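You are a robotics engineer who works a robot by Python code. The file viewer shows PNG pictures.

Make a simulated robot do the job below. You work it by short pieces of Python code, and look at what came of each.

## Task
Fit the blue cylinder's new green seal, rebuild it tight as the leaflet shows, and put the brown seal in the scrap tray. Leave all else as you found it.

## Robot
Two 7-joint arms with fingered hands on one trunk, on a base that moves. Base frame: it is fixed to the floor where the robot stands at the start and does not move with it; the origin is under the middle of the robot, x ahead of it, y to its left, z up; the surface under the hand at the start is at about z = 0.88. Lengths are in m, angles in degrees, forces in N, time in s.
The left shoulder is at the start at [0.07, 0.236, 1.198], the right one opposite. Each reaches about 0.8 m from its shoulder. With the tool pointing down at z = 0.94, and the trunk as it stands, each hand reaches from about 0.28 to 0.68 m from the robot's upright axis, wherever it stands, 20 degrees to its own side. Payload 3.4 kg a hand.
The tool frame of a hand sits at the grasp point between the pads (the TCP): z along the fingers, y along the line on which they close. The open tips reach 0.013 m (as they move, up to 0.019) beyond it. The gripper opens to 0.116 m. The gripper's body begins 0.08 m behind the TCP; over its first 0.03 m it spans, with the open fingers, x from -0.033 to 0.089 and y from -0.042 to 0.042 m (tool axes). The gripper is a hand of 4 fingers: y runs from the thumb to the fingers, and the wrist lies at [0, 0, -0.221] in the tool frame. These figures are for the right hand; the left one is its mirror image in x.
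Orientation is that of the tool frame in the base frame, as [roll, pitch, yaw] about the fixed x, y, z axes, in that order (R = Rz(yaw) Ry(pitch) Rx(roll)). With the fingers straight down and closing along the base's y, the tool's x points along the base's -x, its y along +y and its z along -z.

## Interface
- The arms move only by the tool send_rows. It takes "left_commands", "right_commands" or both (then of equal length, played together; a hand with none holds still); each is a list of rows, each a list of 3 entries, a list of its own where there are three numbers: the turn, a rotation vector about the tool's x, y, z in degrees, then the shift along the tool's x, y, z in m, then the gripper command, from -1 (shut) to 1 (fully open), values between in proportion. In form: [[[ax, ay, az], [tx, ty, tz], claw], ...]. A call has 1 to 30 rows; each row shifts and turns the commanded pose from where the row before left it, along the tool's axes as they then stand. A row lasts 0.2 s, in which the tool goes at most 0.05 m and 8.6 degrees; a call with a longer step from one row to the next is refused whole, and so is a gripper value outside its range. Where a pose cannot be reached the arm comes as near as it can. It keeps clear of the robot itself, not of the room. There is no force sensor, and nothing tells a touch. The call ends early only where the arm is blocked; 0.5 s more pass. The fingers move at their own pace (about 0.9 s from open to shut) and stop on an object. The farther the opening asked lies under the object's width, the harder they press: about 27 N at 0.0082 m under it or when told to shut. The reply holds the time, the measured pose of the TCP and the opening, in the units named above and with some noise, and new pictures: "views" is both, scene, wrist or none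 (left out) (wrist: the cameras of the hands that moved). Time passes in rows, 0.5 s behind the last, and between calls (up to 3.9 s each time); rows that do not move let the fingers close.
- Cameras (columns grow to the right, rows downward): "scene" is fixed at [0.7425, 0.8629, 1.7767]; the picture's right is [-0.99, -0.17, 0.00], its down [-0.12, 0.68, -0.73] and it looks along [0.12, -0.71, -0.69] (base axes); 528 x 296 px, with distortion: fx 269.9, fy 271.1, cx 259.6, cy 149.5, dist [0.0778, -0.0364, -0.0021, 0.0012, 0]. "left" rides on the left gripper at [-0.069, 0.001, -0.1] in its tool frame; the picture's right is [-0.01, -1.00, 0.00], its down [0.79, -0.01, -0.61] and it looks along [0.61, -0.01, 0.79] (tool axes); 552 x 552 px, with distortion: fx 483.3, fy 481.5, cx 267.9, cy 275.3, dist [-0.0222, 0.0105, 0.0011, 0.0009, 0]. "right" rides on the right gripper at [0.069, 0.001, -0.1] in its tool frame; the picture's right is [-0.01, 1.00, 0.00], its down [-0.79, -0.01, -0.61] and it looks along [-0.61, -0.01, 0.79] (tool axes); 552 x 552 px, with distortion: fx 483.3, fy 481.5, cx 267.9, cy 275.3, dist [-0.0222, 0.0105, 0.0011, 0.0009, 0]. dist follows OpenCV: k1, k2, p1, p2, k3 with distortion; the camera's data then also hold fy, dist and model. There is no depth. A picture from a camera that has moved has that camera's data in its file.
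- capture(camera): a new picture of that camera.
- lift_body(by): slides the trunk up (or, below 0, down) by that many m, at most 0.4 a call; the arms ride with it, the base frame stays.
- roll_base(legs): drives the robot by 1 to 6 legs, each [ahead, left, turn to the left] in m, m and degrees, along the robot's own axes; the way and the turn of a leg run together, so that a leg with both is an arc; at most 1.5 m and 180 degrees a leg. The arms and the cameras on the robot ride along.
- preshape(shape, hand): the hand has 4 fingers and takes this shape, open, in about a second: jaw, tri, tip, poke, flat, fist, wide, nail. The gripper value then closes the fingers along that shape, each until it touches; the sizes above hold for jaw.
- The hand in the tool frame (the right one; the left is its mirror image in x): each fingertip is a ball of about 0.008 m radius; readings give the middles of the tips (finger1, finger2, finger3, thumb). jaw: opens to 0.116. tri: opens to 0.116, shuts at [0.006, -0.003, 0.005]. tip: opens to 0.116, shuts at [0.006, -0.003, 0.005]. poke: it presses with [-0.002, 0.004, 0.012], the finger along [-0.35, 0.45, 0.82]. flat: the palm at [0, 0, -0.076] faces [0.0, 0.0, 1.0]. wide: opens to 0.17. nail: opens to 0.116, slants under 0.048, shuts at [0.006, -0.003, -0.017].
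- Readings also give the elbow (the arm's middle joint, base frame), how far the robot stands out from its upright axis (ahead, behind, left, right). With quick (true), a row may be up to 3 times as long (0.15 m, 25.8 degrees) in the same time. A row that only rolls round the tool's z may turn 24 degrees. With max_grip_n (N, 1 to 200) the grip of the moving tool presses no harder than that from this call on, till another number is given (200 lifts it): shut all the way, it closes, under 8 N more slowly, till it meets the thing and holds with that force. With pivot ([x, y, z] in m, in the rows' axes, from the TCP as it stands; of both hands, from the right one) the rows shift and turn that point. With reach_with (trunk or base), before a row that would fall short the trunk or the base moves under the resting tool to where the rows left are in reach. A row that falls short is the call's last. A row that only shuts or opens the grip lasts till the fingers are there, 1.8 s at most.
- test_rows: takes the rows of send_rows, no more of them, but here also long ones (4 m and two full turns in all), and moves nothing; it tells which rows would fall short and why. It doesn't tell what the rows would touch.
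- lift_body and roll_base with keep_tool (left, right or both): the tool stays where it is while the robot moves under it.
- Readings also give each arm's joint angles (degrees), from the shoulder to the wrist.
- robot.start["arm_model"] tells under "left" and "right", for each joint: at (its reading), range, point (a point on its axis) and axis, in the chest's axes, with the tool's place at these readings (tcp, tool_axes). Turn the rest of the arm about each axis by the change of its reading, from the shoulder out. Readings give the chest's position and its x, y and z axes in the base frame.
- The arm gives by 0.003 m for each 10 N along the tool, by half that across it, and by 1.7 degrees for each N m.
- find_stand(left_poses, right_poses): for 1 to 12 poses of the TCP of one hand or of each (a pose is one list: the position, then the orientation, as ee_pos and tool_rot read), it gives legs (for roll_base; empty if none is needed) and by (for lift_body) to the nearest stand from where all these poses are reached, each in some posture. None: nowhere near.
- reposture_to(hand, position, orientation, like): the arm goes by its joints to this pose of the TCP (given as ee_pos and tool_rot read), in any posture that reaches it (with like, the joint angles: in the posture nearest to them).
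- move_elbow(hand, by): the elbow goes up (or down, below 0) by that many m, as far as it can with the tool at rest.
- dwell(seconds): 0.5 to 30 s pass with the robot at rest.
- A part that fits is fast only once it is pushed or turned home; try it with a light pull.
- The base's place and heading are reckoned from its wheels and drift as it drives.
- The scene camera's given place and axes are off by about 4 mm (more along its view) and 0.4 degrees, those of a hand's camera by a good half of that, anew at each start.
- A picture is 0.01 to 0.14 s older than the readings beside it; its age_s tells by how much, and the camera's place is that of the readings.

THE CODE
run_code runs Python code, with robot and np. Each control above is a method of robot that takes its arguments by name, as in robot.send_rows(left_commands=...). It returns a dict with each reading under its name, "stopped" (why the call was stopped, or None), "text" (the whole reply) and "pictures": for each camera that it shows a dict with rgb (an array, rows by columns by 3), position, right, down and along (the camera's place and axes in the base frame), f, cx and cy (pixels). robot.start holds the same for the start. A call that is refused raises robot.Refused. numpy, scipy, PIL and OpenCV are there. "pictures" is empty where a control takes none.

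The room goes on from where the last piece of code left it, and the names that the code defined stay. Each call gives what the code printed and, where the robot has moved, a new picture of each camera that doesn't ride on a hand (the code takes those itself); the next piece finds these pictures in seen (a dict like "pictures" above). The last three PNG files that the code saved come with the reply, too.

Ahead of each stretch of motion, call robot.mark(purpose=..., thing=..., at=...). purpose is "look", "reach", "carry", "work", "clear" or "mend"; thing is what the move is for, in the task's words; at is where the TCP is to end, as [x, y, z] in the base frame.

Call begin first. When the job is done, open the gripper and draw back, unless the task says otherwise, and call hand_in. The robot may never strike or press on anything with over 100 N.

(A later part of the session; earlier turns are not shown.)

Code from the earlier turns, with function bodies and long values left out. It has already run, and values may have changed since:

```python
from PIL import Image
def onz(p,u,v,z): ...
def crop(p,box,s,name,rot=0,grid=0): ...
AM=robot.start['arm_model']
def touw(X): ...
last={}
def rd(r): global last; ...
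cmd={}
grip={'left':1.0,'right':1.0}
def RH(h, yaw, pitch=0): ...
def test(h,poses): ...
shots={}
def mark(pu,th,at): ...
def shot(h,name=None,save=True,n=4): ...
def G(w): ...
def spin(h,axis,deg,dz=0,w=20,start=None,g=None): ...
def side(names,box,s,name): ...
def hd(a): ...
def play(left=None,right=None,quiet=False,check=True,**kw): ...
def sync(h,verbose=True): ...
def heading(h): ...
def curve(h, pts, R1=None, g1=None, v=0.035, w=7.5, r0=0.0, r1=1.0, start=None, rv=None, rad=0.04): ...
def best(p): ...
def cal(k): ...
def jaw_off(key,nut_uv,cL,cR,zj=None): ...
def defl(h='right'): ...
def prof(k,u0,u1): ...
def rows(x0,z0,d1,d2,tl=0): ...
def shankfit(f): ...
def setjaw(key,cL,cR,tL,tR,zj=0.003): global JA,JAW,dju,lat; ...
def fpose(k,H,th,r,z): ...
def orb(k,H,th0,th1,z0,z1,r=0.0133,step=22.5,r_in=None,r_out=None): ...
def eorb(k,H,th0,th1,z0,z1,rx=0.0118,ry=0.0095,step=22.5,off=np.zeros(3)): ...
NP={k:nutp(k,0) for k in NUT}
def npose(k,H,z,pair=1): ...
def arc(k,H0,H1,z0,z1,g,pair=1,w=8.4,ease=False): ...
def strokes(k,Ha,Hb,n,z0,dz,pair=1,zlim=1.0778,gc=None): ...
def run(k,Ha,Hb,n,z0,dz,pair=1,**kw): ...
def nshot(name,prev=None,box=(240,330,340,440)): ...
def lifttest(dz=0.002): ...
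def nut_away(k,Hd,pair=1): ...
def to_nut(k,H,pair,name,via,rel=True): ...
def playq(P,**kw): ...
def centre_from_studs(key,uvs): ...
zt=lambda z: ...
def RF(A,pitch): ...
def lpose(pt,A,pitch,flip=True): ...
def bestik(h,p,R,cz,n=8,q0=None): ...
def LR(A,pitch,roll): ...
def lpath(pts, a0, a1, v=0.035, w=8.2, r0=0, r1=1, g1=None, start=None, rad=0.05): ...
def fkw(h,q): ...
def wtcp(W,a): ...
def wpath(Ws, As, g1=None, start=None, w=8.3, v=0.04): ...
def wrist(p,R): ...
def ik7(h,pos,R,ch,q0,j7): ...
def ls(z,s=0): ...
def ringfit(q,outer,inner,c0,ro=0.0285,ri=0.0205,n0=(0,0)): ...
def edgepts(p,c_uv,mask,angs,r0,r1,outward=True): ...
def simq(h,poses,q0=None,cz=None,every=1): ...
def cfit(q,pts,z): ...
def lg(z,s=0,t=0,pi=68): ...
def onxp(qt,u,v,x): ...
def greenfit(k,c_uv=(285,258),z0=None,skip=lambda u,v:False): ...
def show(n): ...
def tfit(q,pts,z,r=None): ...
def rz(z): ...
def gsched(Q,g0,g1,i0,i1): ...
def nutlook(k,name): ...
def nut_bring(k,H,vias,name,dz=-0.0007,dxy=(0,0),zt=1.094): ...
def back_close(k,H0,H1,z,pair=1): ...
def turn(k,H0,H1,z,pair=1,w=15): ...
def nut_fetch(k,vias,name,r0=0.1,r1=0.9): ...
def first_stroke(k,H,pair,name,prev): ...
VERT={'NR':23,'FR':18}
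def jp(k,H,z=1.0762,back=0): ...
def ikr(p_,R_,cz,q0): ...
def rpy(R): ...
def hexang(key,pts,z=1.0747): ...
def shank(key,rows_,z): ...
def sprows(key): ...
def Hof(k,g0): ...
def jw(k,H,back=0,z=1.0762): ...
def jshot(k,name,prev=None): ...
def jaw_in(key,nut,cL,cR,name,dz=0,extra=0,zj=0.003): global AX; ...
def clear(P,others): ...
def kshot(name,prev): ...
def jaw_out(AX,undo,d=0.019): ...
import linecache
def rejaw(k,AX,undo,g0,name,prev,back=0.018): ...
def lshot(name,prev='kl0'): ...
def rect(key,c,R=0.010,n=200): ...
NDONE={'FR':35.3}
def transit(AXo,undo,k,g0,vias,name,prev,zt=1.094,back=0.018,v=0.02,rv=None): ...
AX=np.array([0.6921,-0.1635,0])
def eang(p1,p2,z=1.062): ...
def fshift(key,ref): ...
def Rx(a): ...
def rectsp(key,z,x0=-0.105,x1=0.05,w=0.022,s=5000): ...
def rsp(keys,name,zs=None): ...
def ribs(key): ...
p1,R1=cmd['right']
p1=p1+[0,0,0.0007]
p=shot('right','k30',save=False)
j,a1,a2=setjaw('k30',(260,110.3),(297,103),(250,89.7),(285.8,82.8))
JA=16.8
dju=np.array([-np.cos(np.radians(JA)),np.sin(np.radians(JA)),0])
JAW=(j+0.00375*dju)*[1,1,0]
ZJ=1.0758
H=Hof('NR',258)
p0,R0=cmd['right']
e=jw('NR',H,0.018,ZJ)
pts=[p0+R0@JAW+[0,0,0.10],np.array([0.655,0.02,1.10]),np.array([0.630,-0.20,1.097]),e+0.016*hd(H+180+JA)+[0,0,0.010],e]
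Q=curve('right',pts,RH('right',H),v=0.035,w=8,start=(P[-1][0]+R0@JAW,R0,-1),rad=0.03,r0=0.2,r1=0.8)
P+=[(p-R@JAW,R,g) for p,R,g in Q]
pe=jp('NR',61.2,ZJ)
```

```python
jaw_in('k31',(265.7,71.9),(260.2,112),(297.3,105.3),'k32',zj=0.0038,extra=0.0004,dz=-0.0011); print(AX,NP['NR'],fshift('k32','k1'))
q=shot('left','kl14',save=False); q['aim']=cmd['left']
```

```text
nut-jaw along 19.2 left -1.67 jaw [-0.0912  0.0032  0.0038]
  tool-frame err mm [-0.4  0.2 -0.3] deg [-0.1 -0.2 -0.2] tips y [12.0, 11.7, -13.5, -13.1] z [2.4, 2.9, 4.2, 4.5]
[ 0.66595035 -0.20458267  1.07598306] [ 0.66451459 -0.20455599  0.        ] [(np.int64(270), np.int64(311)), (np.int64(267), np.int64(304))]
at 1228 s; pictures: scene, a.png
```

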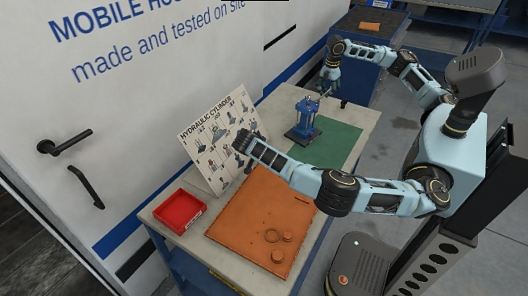

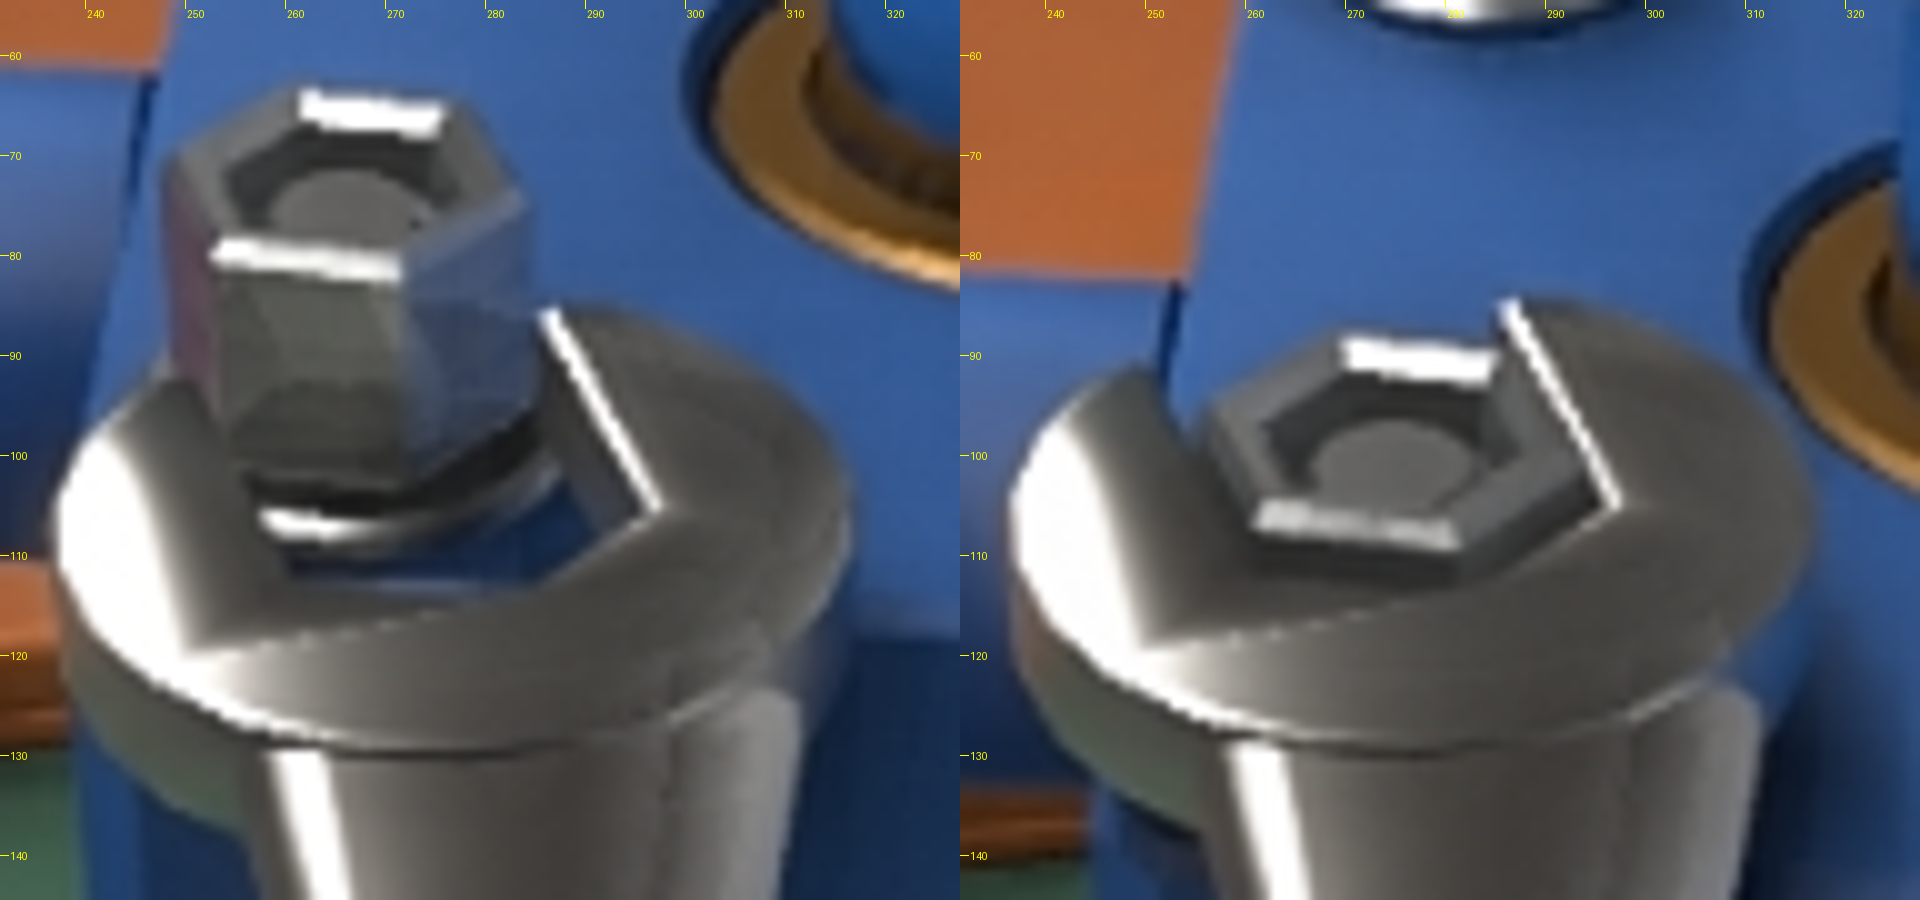

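```python
AX=np.array([0.6656,-0.2044,0]); KN=[33]
def load(key):
    o=fshift(key,'k1'); return round((np.mean(o[0])-N0)*110+(np.mean(o[1])-F0)*88),np.mean(o[0])-N0,np.mean(o[1])-F0
N0,F0=290.0,286.0
def pull(deg,w=6,dz=0,ax=None):
    P=spin('right',AX if ax is None else ax,-deg,w=w,dz=dz); play(right=P,quiet=True)
    key='k%d'%KN[0]; KN[0]+=1; p=shot('right',key,save=False,n=3); L=load(key); e=cmd['right'][1].T@(p['tcp']-cmd['right'][0])*1000
    print(key,'H',round(heading('right'),1),'load',L,'arm',e.round(1)); return key,L[0]
def view(a,b): 
    side([a,b],(222,70,328,145),9,'a.png'); rsp([a,b],'b.png')
mark('work','third nut: tighten with the spanner',jp('NR',-20,ZJ)[0])
key,L=pull(35,w=7)
while L<1500 and heading('right')>-60: key,L=pull(18 if L<600 else 10)
view('k32',key); lshot('kl15','kl14')
```

```text
k33 H 26.2 load (33, np.float64(-0.5), np.float64(1.0)) arm [-0.3  0.2  0.2]
k34 H 8.2 load (88, np.float64(0.0), np.float64(1.0)) arm [-0.8  0.9 -0.4]
k35 H -9.8 load (363, np.float64(2.5), np.float64(1.0)) arm [ 0.  -0.6 -0.4]
k36 H -27.8 load (836, np.float64(6.0), np.float64(2.0)) arm [ 0.5 -2.1  1. ]
k37 H -37.8 load (1320, np.float64(10.0), np.float64(2.5)) arm [-0.5 -3.1  2.1]
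k38 H -47.8 load (1419, np.float64(10.5), np.float64(3.0)) arm [-0.1 -3.4  0.8]
k39 H -57.8 load (1683, np.float64(12.5), np.float64(3.5)) arm [-0.4 -2.  -0.3]
{'head': [-0.72, 0.33], 'plate': [-0.16, 0.96], 'tray': [-1.29, 1.55], 'mat': [-0.47, 0.09]}
at 1237 s; pictures: scene, a.png, b.png
```

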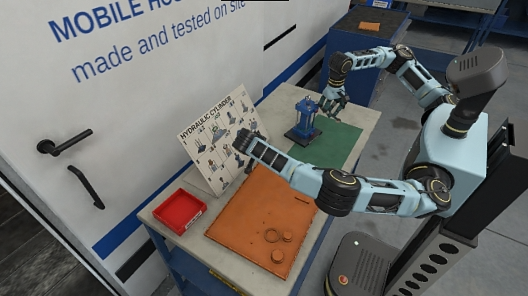

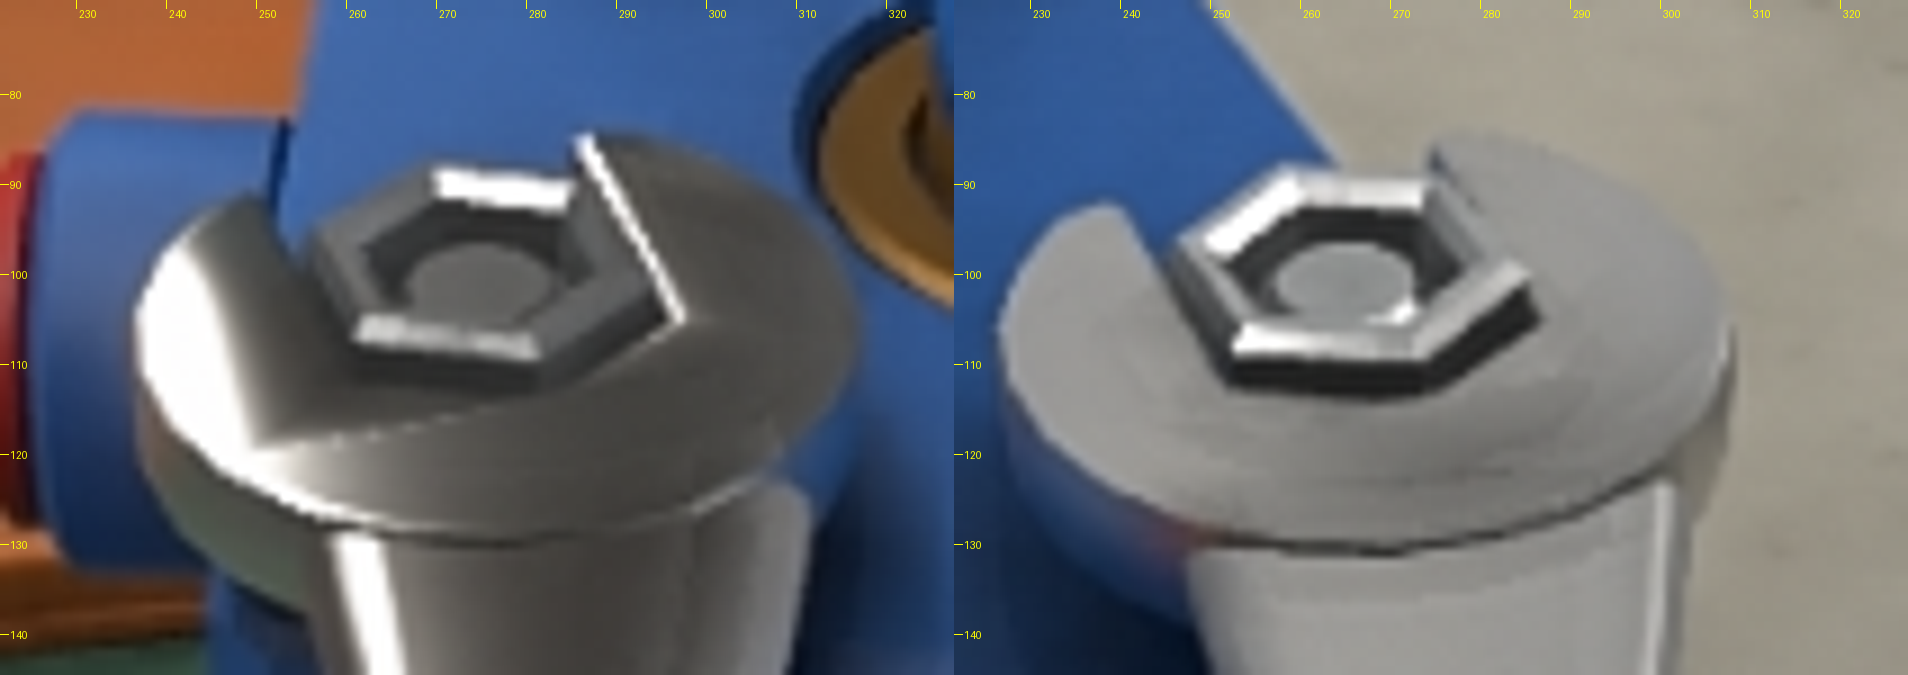

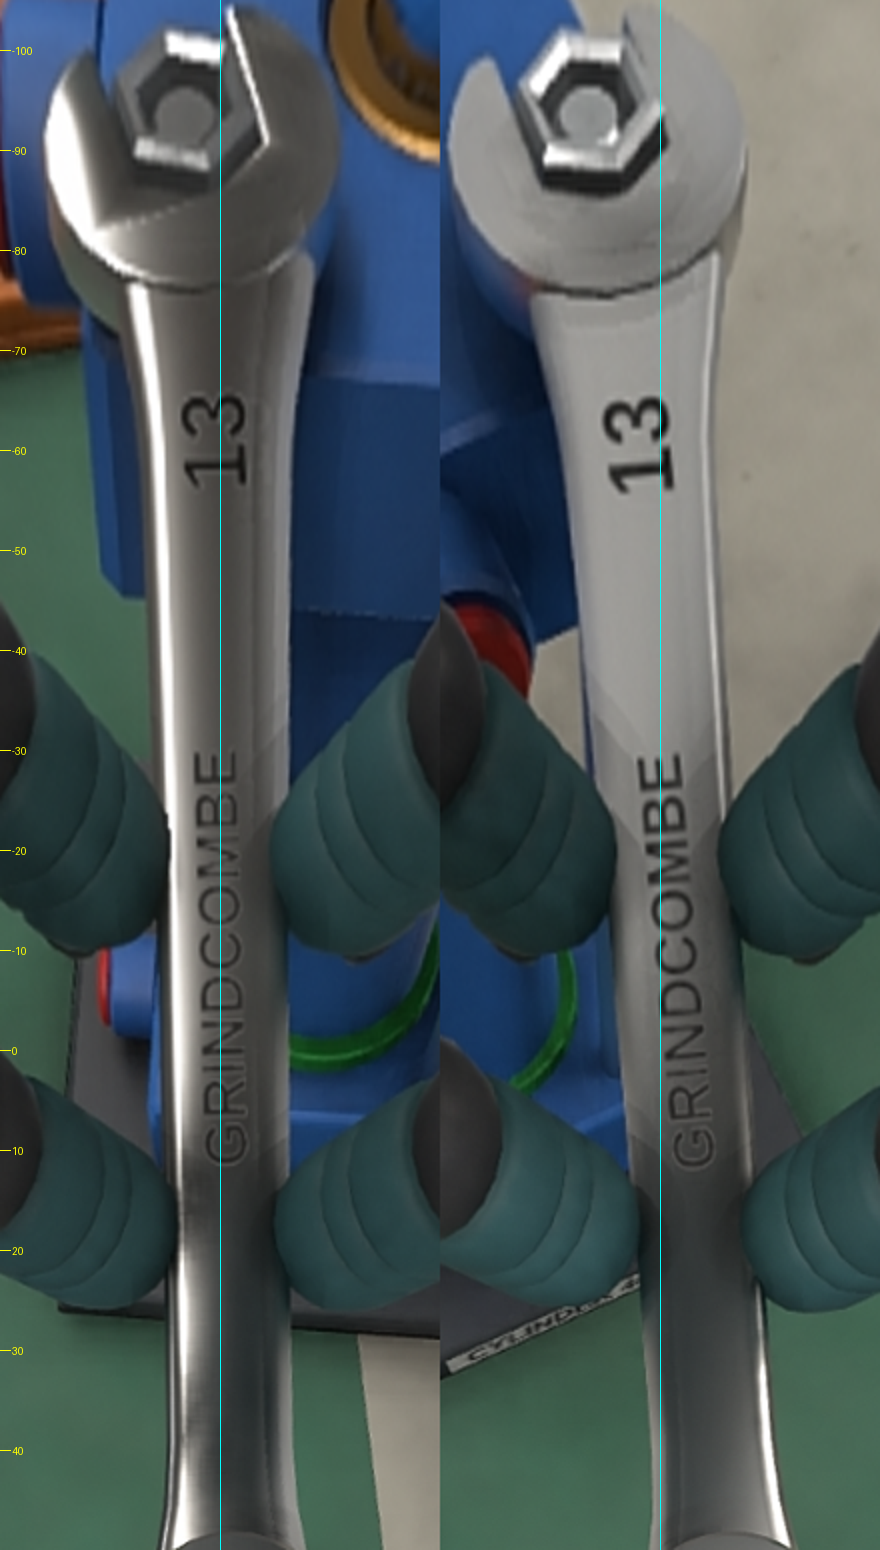

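```python
k0_=key
while heading('right')>-92:
    Lp=L; key,L=pull(9,w=4.5)
    if L>2700 or L-Lp>600: break
view(k0_,key); lshot('kl16','kl14'); clear([(*cmd['right'],-1)],['NL'])
```

```text
k40 H -66.8 load (2112, np.float64(16.0), np.float64(4.0)) arm [-0.2 -3.3  0. ]
k41 H -75.8 load (2882, np.float64(21.0), np.float64(6.5)) arm [ 0.4 -1.9  0.4]
{'head': [-1.13, 0.42], 'plate': [-0.49, 1.21], 'tray': [-1.87, 1.85], 'mat': [-0.65, 0.1]}
-75.8 [('NL', np.float64(31.6), np.float64(28.4))]
at 1239 s; pictures: scene, a.png, b.png
```

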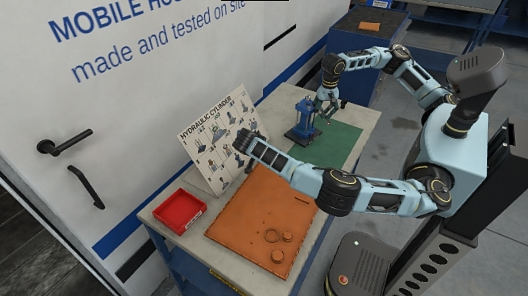

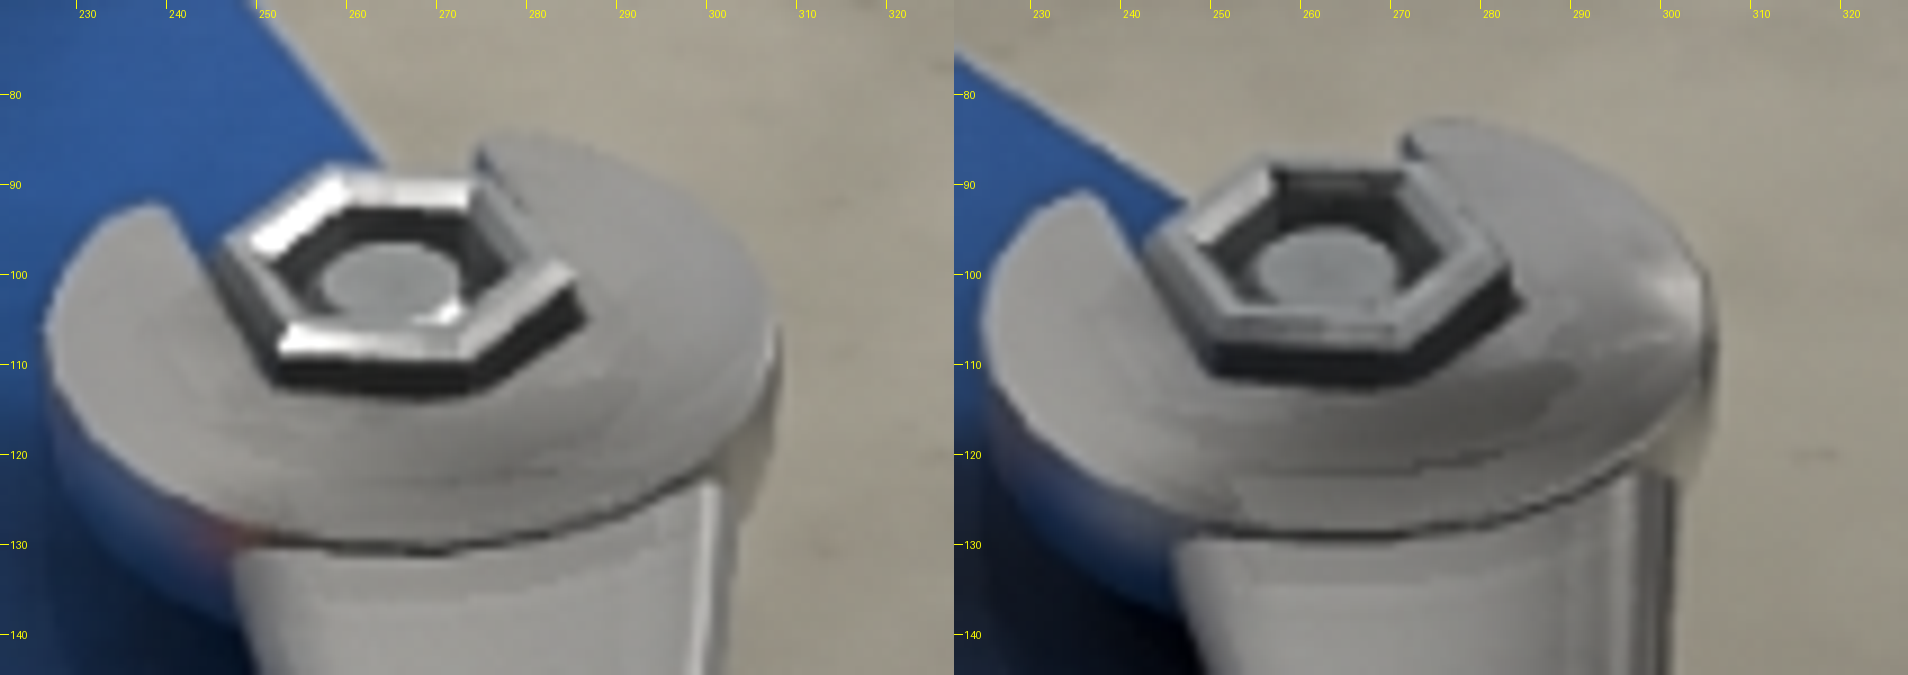

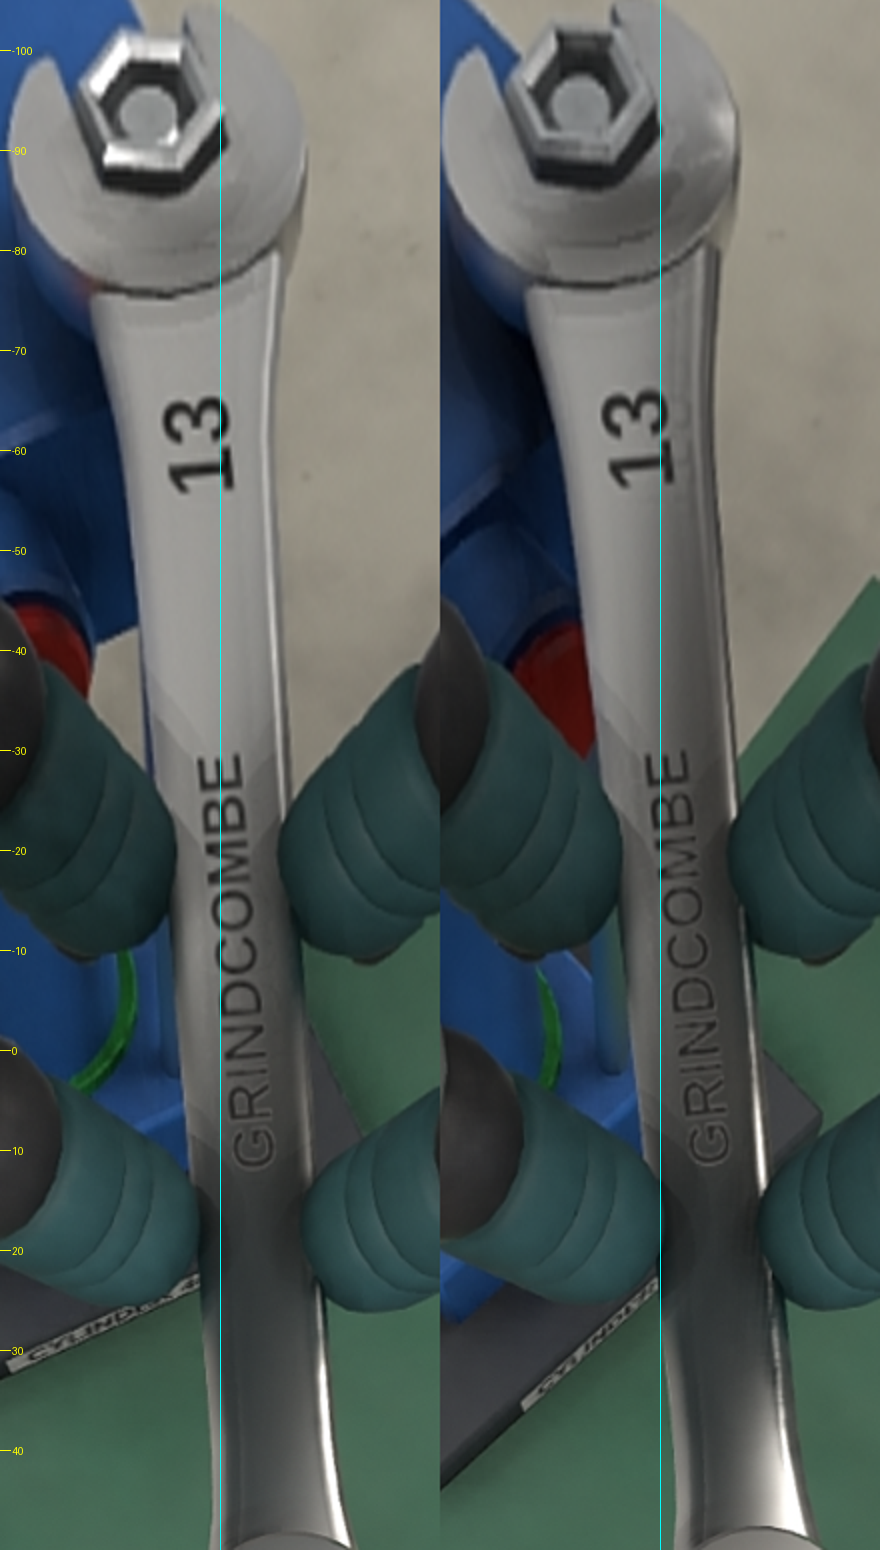

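```python
print(hexang('k39',[(245.3,97),(258,87.8),(276,88.5),(285,99.5),(273.5,109),(252.8,108.5)]),hexang('k41',[(242.8,96.5),(255.5,86.8),(273,87.2),(282.5,98),(271,108),(250.3,107.5)]))
k0_=key; key,L=pull(4,w=2); view(k0_,key); lshot('kl17','kl14')
```

```text
(np.float64(26.9), array([ 0.6662, -0.204 ]), np.float64(7.3), np.float64(0.39)) (np.float64(10.1), array([ 0.6667, -0.2027]), np.float64(7.3), np.float64(0.46))
k42 H -79.8 load (2992, np.float64(22.0), np.float64(6.5)) arm [-1.4 -4.6 -0.8]
{'head': [-1.16, 0.51], 'plate': [-0.65, 1.18], 'tray': [-1.96, 1.7], 'mat': [-0.65, 0.13]}
at 1239 s; pictures: scene, a.png, b.png
```

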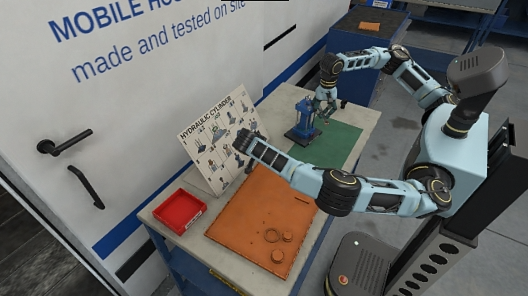

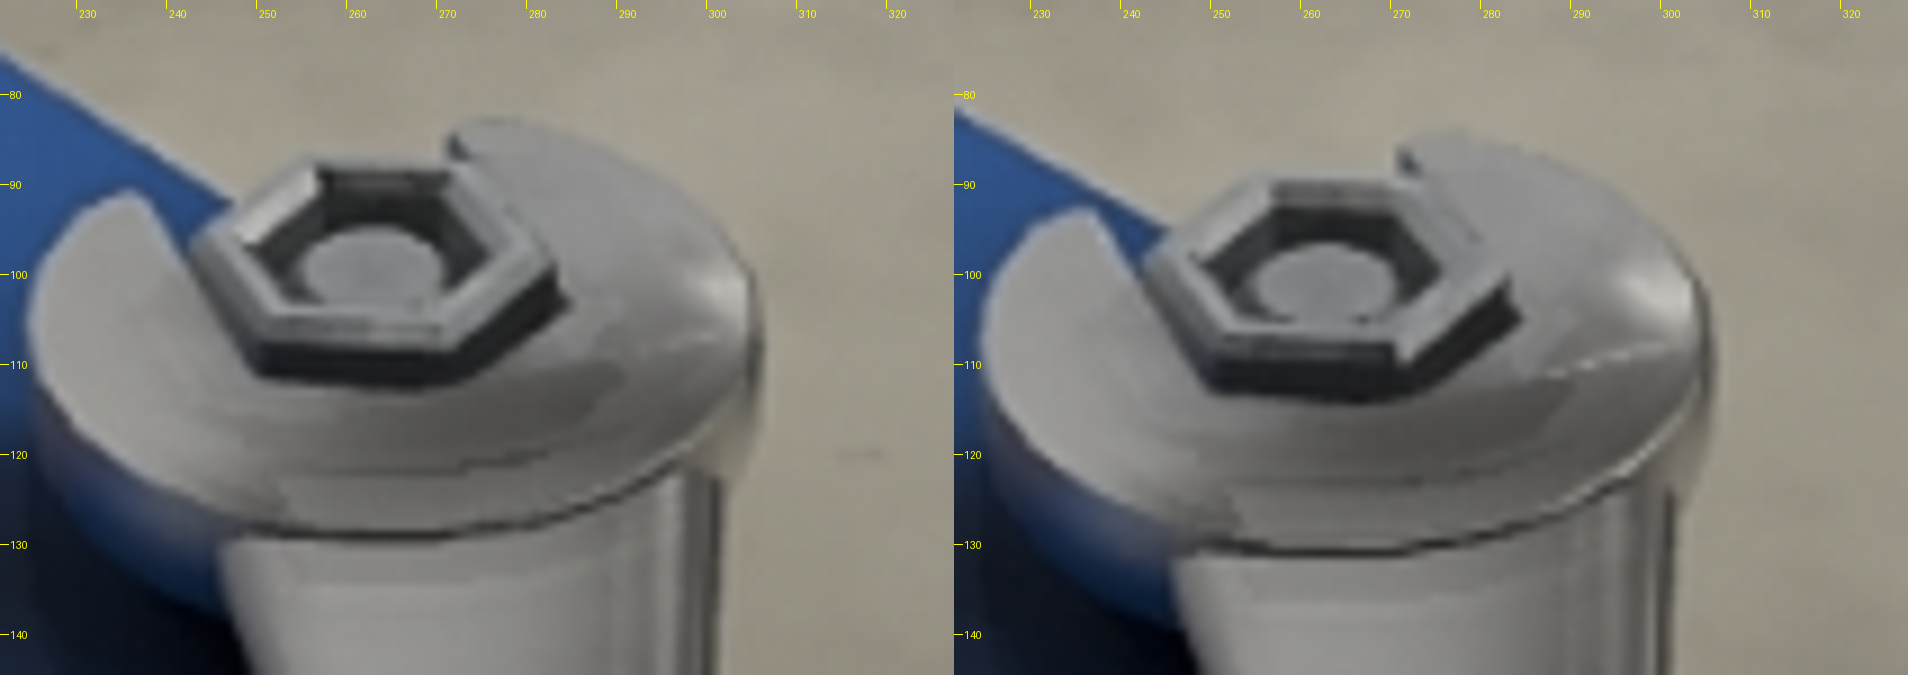

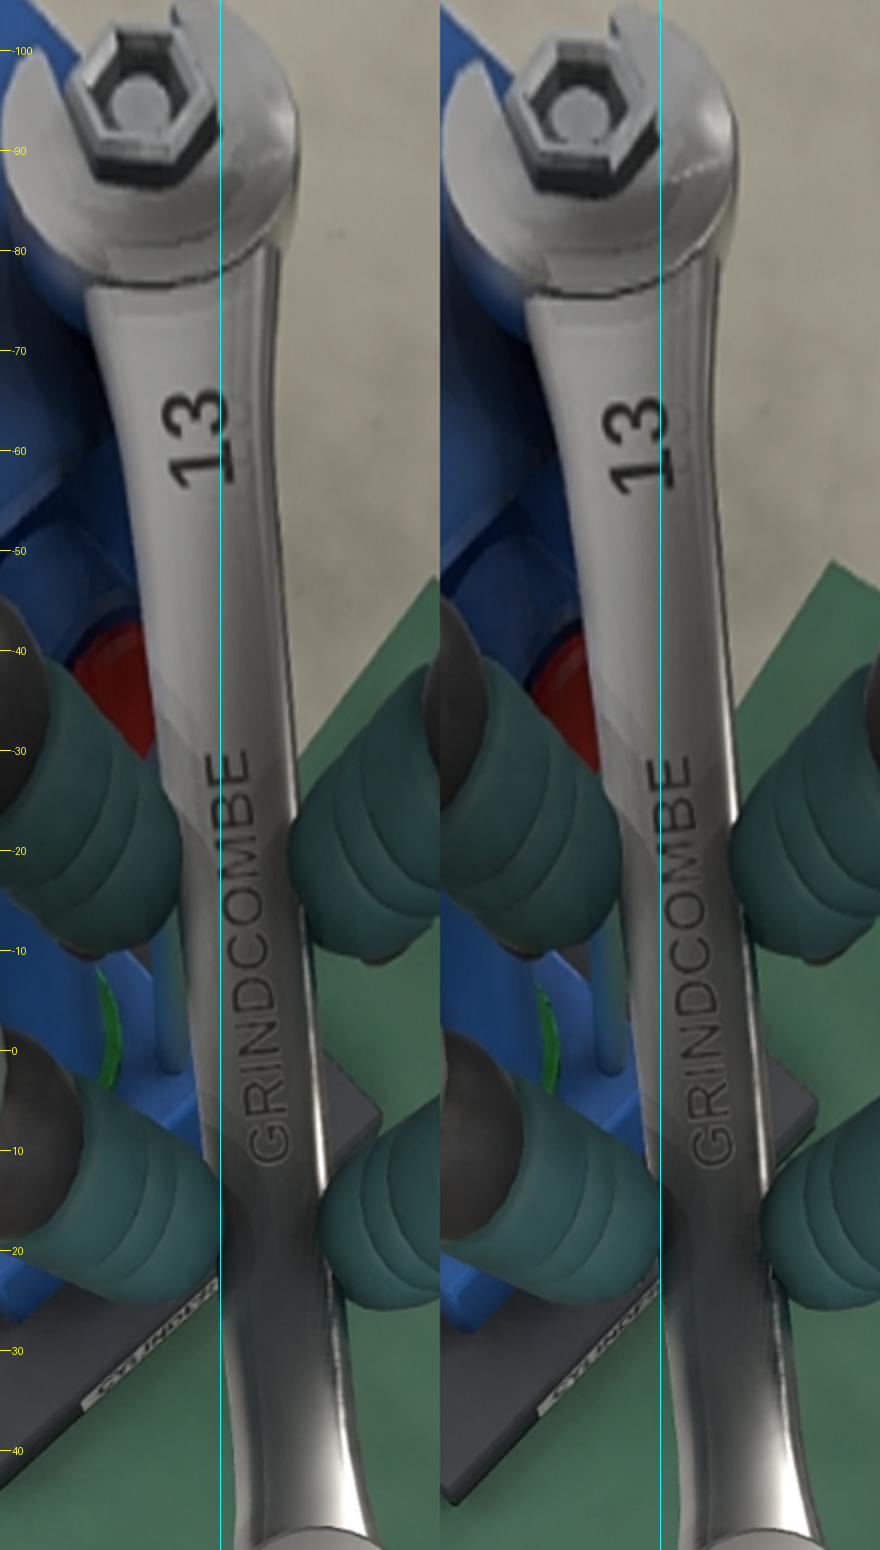

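```python
NDONE['NR']=6.2; VERT['NR']=6.2; VERT['FL']=14.7; NP['NR']=np.array([0.666,-0.2038,0])
P,Q=transit(AX+[0.0005,0.0008,0],8,'FL',135,[(0.665,-0.155),(0.70,-0.142)],'','')
for p,R,g in Q: print((p+R@JAW).round(3),round(np.linalg.norm((p+R@JAW)[:2]-[0.705,-0.195])*1000))
clear(Q[-3:]+[(*jp('FL',Hof('FL',135),ZJ),-1)],['NL'])
test('right',P+Q)
pe=jp('FL',-62,ZJ); S_=[(*pe,-1)]+spin('right',NP['FL'],-80,w=5,start=(*pe,-1)); test('right',S_)
for cz in (1.157,1.22,1.28): print(cz,[ (H_,)+ikr(*jp('FL',H_,ZJ),cz,[113,12,-106,61,115,-91,11])[1:] for H_ in (-105,-110,-115,-120,-125,-130)])
```

```text
H -62.10000000000001
[ 0.654 -0.188  1.082] 52
[ 0.654 -0.182  1.092] 52
[ 0.661 -0.165  1.094] 53
[ 0.675 -0.152  1.094] 53
[ 0.692 -0.146  1.094] 51
[ 0.71  -0.151  1.092] 44
[ 0.723 -0.163  1.089] 37
[ 0.73 -0.17  1.08] 35
[ 0.733 -0.172  1.076] 36
-62.1 [('NL', np.float64(35.8), np.float64(5.0))]
-62.1 [('NL', np.float64(26.8), np.float64(7.8))]
-62.1 [('NL', np.float64(23.9), np.float64(8.7))]
-62.1 [('NL', np.float64(8.7), np.float64(13.6))]
every row is in reach
right fingertips at the last pose, as now bent (base frame): [[0.684, -0.072, 1.074], [0.706, -0.104, 1.073], [0.683, -0.116, 1.072], [0.663, -0.085, 1.071]]
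right hand would fall short: row 12, 13, 14, 15, 16, 17, 18 (row 12: the arm is stretched; short by 0.009 m and 5.0 degrees; no clear posture reaches the last pose from here; it does with the base 0.1 m ahead and 0.0 to the left; it does with the tool turned by [-4.0, -30.0, 0.0] degrees about the base axes; with reach_with the robot looks for a place from which the rows are in reach)
right fingertips at the last pose, as now bent (base frame): [[0.835, -0.12, 1.074], [0.807, -0.147, 1.073], [0.791, -0.126, 1.072], [0.819, -0.101, 1.071]]
1.157 [(-105, np.float64(0.0), np.float64(0.0)), (-110, np.float64(0.6), np.float64(0.2)), (-115, np.float64(4.0), np.float64(1.2)), (-120, np.float64(7.2), np.float64(2.2)), (-125, np.float64(10.3), np.float64(3.2)), (-130, np.float64(13.2), np.float64(4.1))]
1.22 [(-105, np.float64(0.0), np.float64(0.0)), (-110, np.float64(0.0), np.float64(0.0)), (-115, np.float64(0.0), np.float64(0.0)), (-120, np.float64(1.9), np.float64(0.6)), (-125, np.float64(5.0), np.float64(1.6)), (-130, np.float64(7.9), np.float64(2.5))]
1.28 [(-105, np.float64(0.0), np.float64(0.0)), (-110, np.float64(0.0), np.float64(0.0)), (-115, np.float64(0.0), np.float64(0.0)), (-120, np.float64(0.0), np.float64(0.0)), (-125, np.float64(2.8), np.float64(0.9)), (-130, np.float64(5.7), np.float64(1.8))]
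at 1239 s; pictures: scene
```

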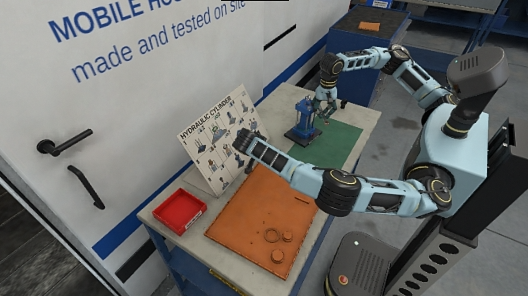

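```python
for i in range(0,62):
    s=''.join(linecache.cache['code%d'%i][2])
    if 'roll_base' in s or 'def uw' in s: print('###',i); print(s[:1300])
print(touw(np.array([0.2262,0.1476,0])),robot.start.get('stands out'),robot.start.get('robot x, y, heading'))
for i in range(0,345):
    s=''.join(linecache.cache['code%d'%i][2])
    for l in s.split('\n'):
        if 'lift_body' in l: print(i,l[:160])
S0=robot.start['pictures']['scene']; Image.fromarray(S0['rgb']).resize((1584,888),Image.BICUBIC).save('start_scene.png')
```

```text
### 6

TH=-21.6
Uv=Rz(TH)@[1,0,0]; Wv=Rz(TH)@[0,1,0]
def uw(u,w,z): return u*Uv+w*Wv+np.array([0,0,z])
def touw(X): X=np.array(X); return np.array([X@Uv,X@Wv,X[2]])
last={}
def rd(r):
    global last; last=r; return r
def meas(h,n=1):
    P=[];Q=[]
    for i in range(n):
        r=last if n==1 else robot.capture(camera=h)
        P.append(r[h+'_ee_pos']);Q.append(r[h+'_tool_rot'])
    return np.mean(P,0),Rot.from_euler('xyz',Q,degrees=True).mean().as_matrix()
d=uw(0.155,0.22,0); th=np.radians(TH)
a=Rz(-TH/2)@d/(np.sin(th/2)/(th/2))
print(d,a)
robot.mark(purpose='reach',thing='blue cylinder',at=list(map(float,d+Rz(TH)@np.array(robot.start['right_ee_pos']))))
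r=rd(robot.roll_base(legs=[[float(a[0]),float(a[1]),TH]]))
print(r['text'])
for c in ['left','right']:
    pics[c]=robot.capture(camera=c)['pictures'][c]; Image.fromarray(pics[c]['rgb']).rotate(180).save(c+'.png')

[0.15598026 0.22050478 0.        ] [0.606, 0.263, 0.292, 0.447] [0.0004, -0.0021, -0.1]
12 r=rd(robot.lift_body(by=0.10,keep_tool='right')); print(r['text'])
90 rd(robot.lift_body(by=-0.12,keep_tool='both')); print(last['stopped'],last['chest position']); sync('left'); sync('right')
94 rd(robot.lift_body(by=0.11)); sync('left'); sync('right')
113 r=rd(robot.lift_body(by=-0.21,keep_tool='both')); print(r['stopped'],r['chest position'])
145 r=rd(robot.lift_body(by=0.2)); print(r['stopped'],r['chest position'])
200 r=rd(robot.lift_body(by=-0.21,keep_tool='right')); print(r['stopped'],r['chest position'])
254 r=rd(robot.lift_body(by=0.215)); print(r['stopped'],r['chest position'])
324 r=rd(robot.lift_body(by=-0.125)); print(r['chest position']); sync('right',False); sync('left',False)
at 1239 s; pictures: start_scene.png
```

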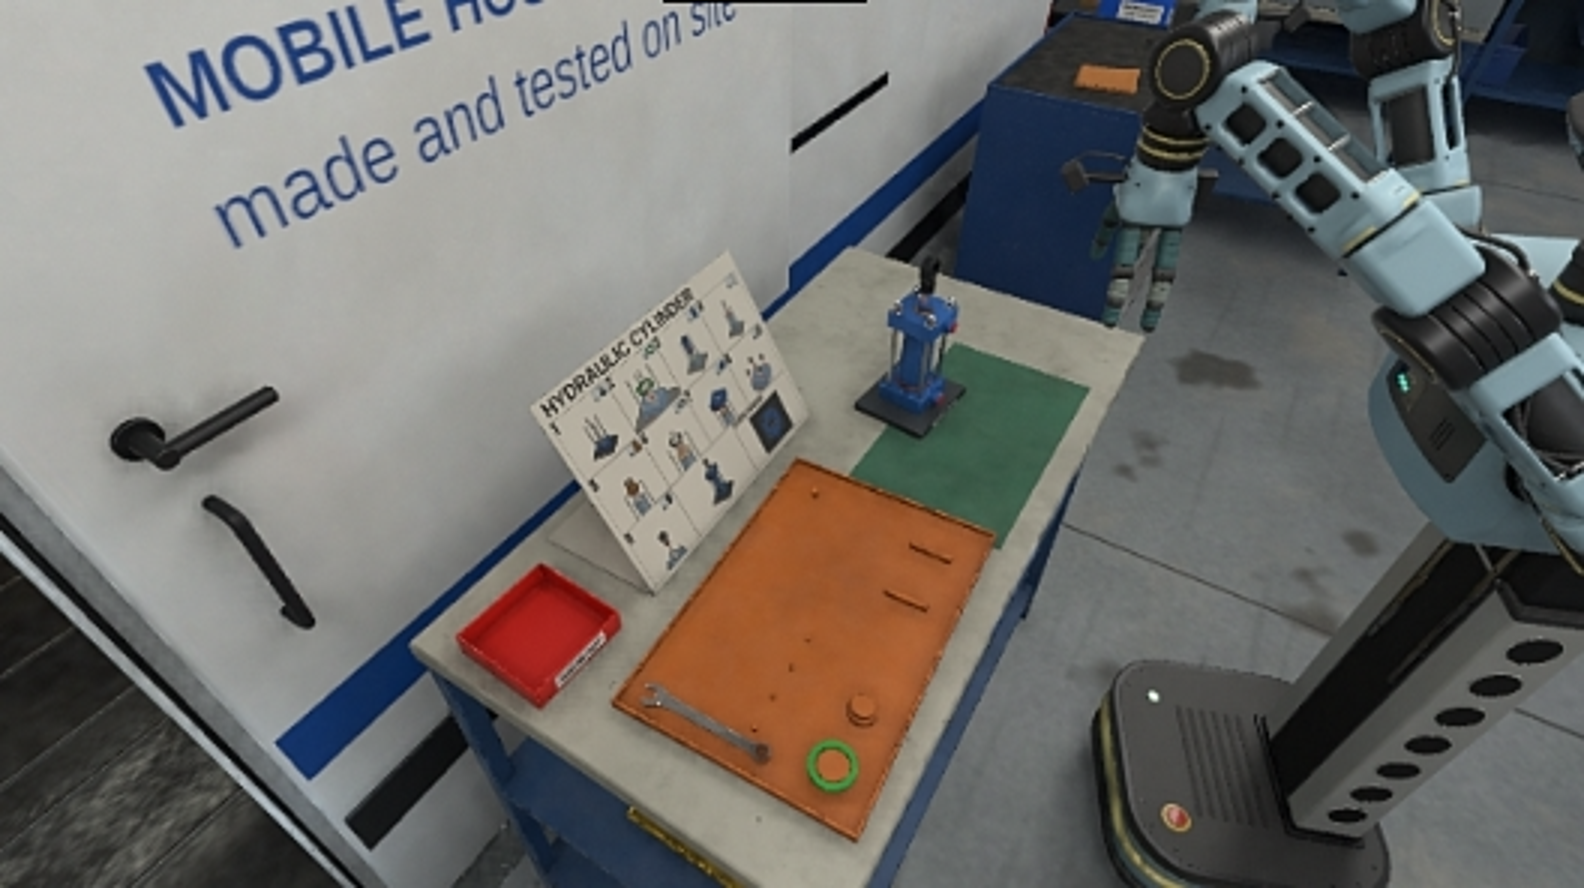

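```python
h3=lambda u,v:((u+0.5)/3-0.5,(v+0.5)/3-0.5)
print('table front edge',[touw(onz(S0,*h3(u,v),0.8785)).round(3) for u,v in ((1143,338),(1000,610),(866,872))])
for z in (0.10,0.15,0.2,0.25): print(z,'base front',[onz(S0,*h3(u,v),z).round(3) for u,v in ((1096,720),(1100,780),(1112,850))],'top', [onz(S0,*h3(u,v),z).round(3) for u,v in ((1115,690),(1140,800),(1388,860))])
print('leg/lower shelf',[touw(onz(S0,*h3(u,v),z)).round(3) for u,v,z in ((1028,618,0.0),(1028,618,0.1))])
s=shot('scene','ks2',save=False); crop(s,(280,170,440,296),7,'ks2c.png',grid=20)
```

```text
table front edge [array([ 0.449, -0.336,  0.878]), array([0.457, 0.378, 0.878]), array([0.462, 0.759, 0.878])]
0.1 base front [array([ 0.213, -0.149,  0.1  ]), array([ 0.22 , -0.013,  0.1  ]), array([0.214, 0.125, 0.1  ])] top [array([ 0.163, -0.232,  0.1  ]), array([0.146, 0.014, 0.1  ]), array([-0.296,  0.046,  0.1  ])]
0.15 base front [array([ 0.228, -0.119,  0.15 ]), array([0.236, 0.013, 0.15 ]), array([0.23 , 0.147, 0.15 ])] top [array([ 0.18 , -0.199,  0.15 ]), array([0.164, 0.04 , 0.15 ]), array([-0.265,  0.07 ,  0.15 ])]
0.2 base front [array([ 0.244, -0.088,  0.2  ]), array([0.251, 0.039, 0.2  ]), array([0.246, 0.169, 0.2  ])] top [array([ 0.197, -0.166,  0.2  ]), array([0.182, 0.065, 0.2  ]), array([-0.234,  0.095,  0.2  ])]
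0.25 base front [array([ 0.26 , -0.058,  0.25 ]), array([0.267, 0.065, 0.25 ]), array([0.261, 0.191, 0.25 ])] top [array([ 0.214, -0.134,  0.25 ]), array([0.199, 0.09 , 0.25 ]), array([-0.203,  0.119,  0.25 ])]
leg/lower shelf [array([ 0.47 , -0.318,  0.   ]), array([ 0.465, -0.24 ,  0.1  ])]
at 1239 s; pictures: ks2c.png
```

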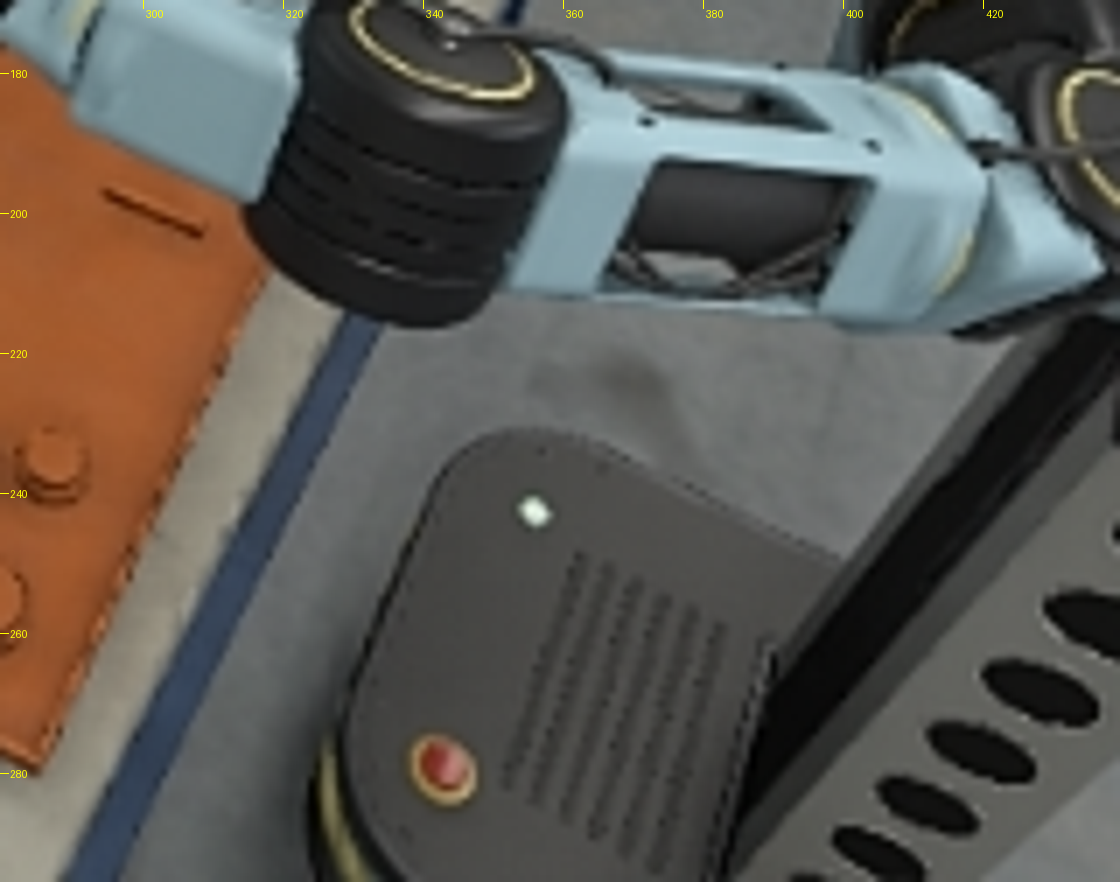

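```python
mark('clear','third nut',P[-1][0])
mark('reach','fourth nut, with the spanner',Q[-1][0])
Qa=Q[:6]; pl,Rl,g=Qa[-1]; Qa[-1]=(np.r_[pl[:2],1.094],Rl,g)
play(right=P+Qa); defl(); p=shot('right','k43',save=False,n=2); p['aim']=cmd['right']; q=shot('left','kl18',save=False); q['aim']=cmd['left']
rsp(['k32','k43'],'b.png')
ok=last['right_grip_width']>0.006; print(ok)
if ok:
    r=rd(robot.roll_base(legs=[[0.02,0.10,0]],keep_tool='both')); print(r['text'])
    sync('right'); sync('left'); p=shot('right','k44',save=False,n=2); p['aim']=cmd['right']; lshot('kl19','kl18'); side(['k43','k44'],(130,20,420,552),2,'a.png')
```

```text
right pos [ 0.6677 -0.0688  1.0944] err mm [1.2 1.7 0.4] deg [-0.1  0.  -0.2] w 0.0 q [113.2, 18.3, -92.7, 78.6, 110.5, -98.7, 14.5] t 1243.3
  tool-frame err mm [ 1.   1.8 -0.4] deg [ 0.1 -0.1  0.2] tips y [5.3, 6.3, -5.1, -5.8] z [5.2, 4.9, 4.8, 5.1]
False
at 1243 s; pictures: scene, b.png
```

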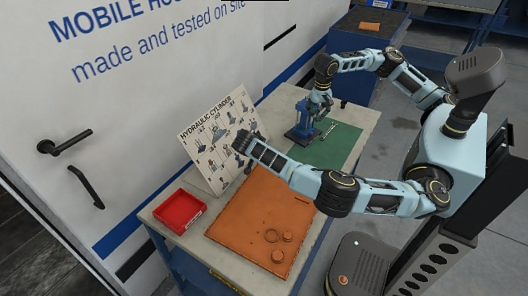

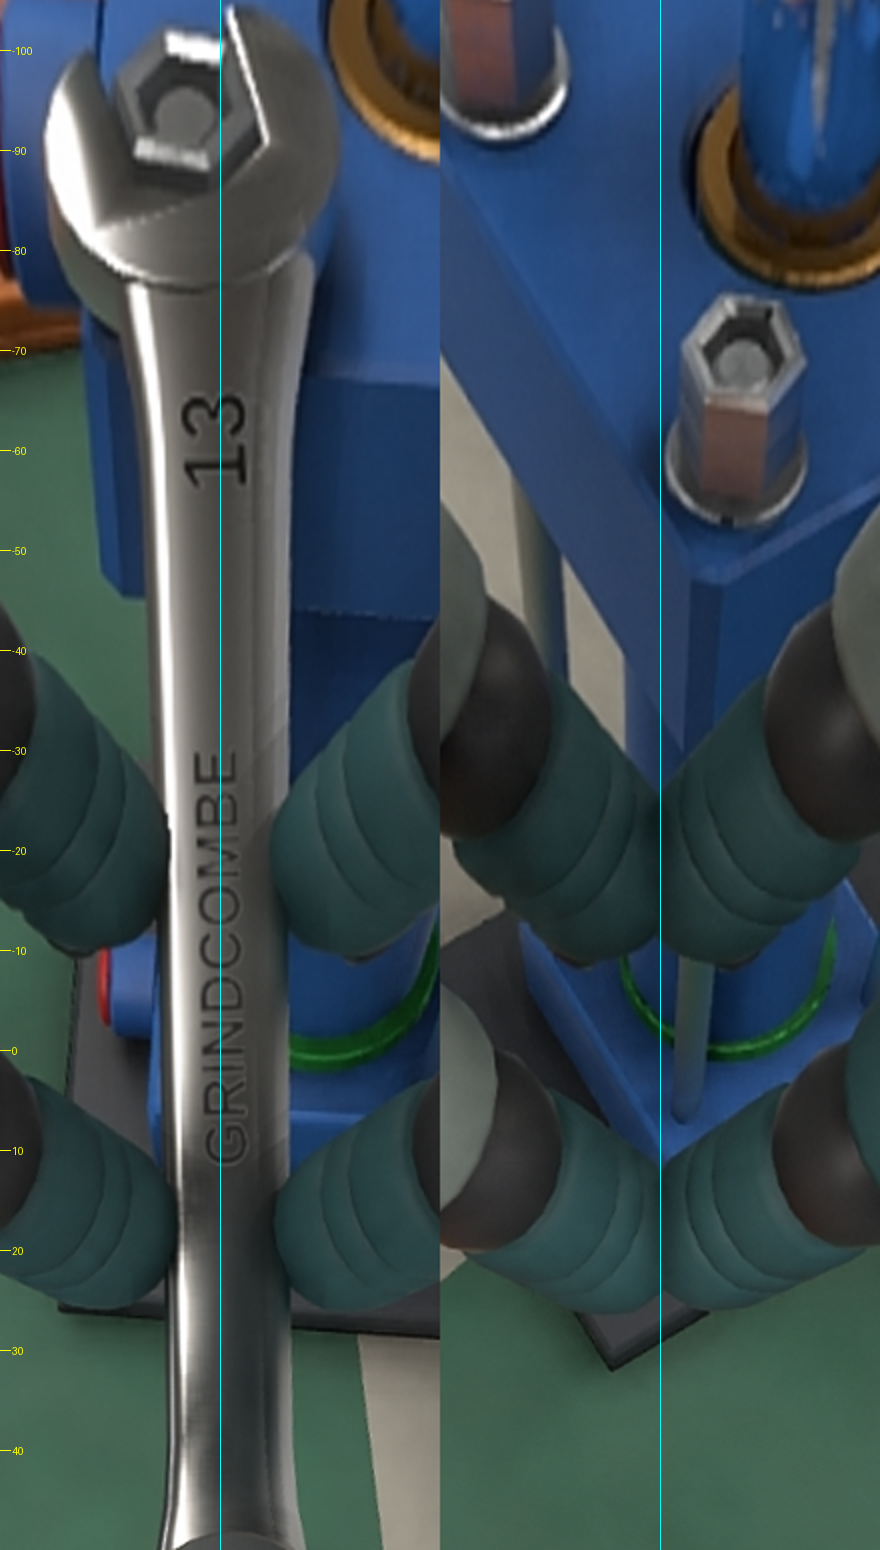

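```python
sync('right',False); p=shot('right','k44'); p['aim']=cmd['right']; q=shot('left','kl19'); q['aim']=cmd['left']; lshot('kl19','kl14'); s=shot('scene','ks3',save=False); crop(s,(270,90,370,180),10,'ks3c.png',grid=10)
```

```text
{'head': [-0.14, -0.01], 'plate': [0.27, -0.03], 'tray': [0.5, -1.87], 'mat': [-0.47, 0.1]}
at 1243 s; pictures: scene, k44.png, kl19.png, ks3c.png
```

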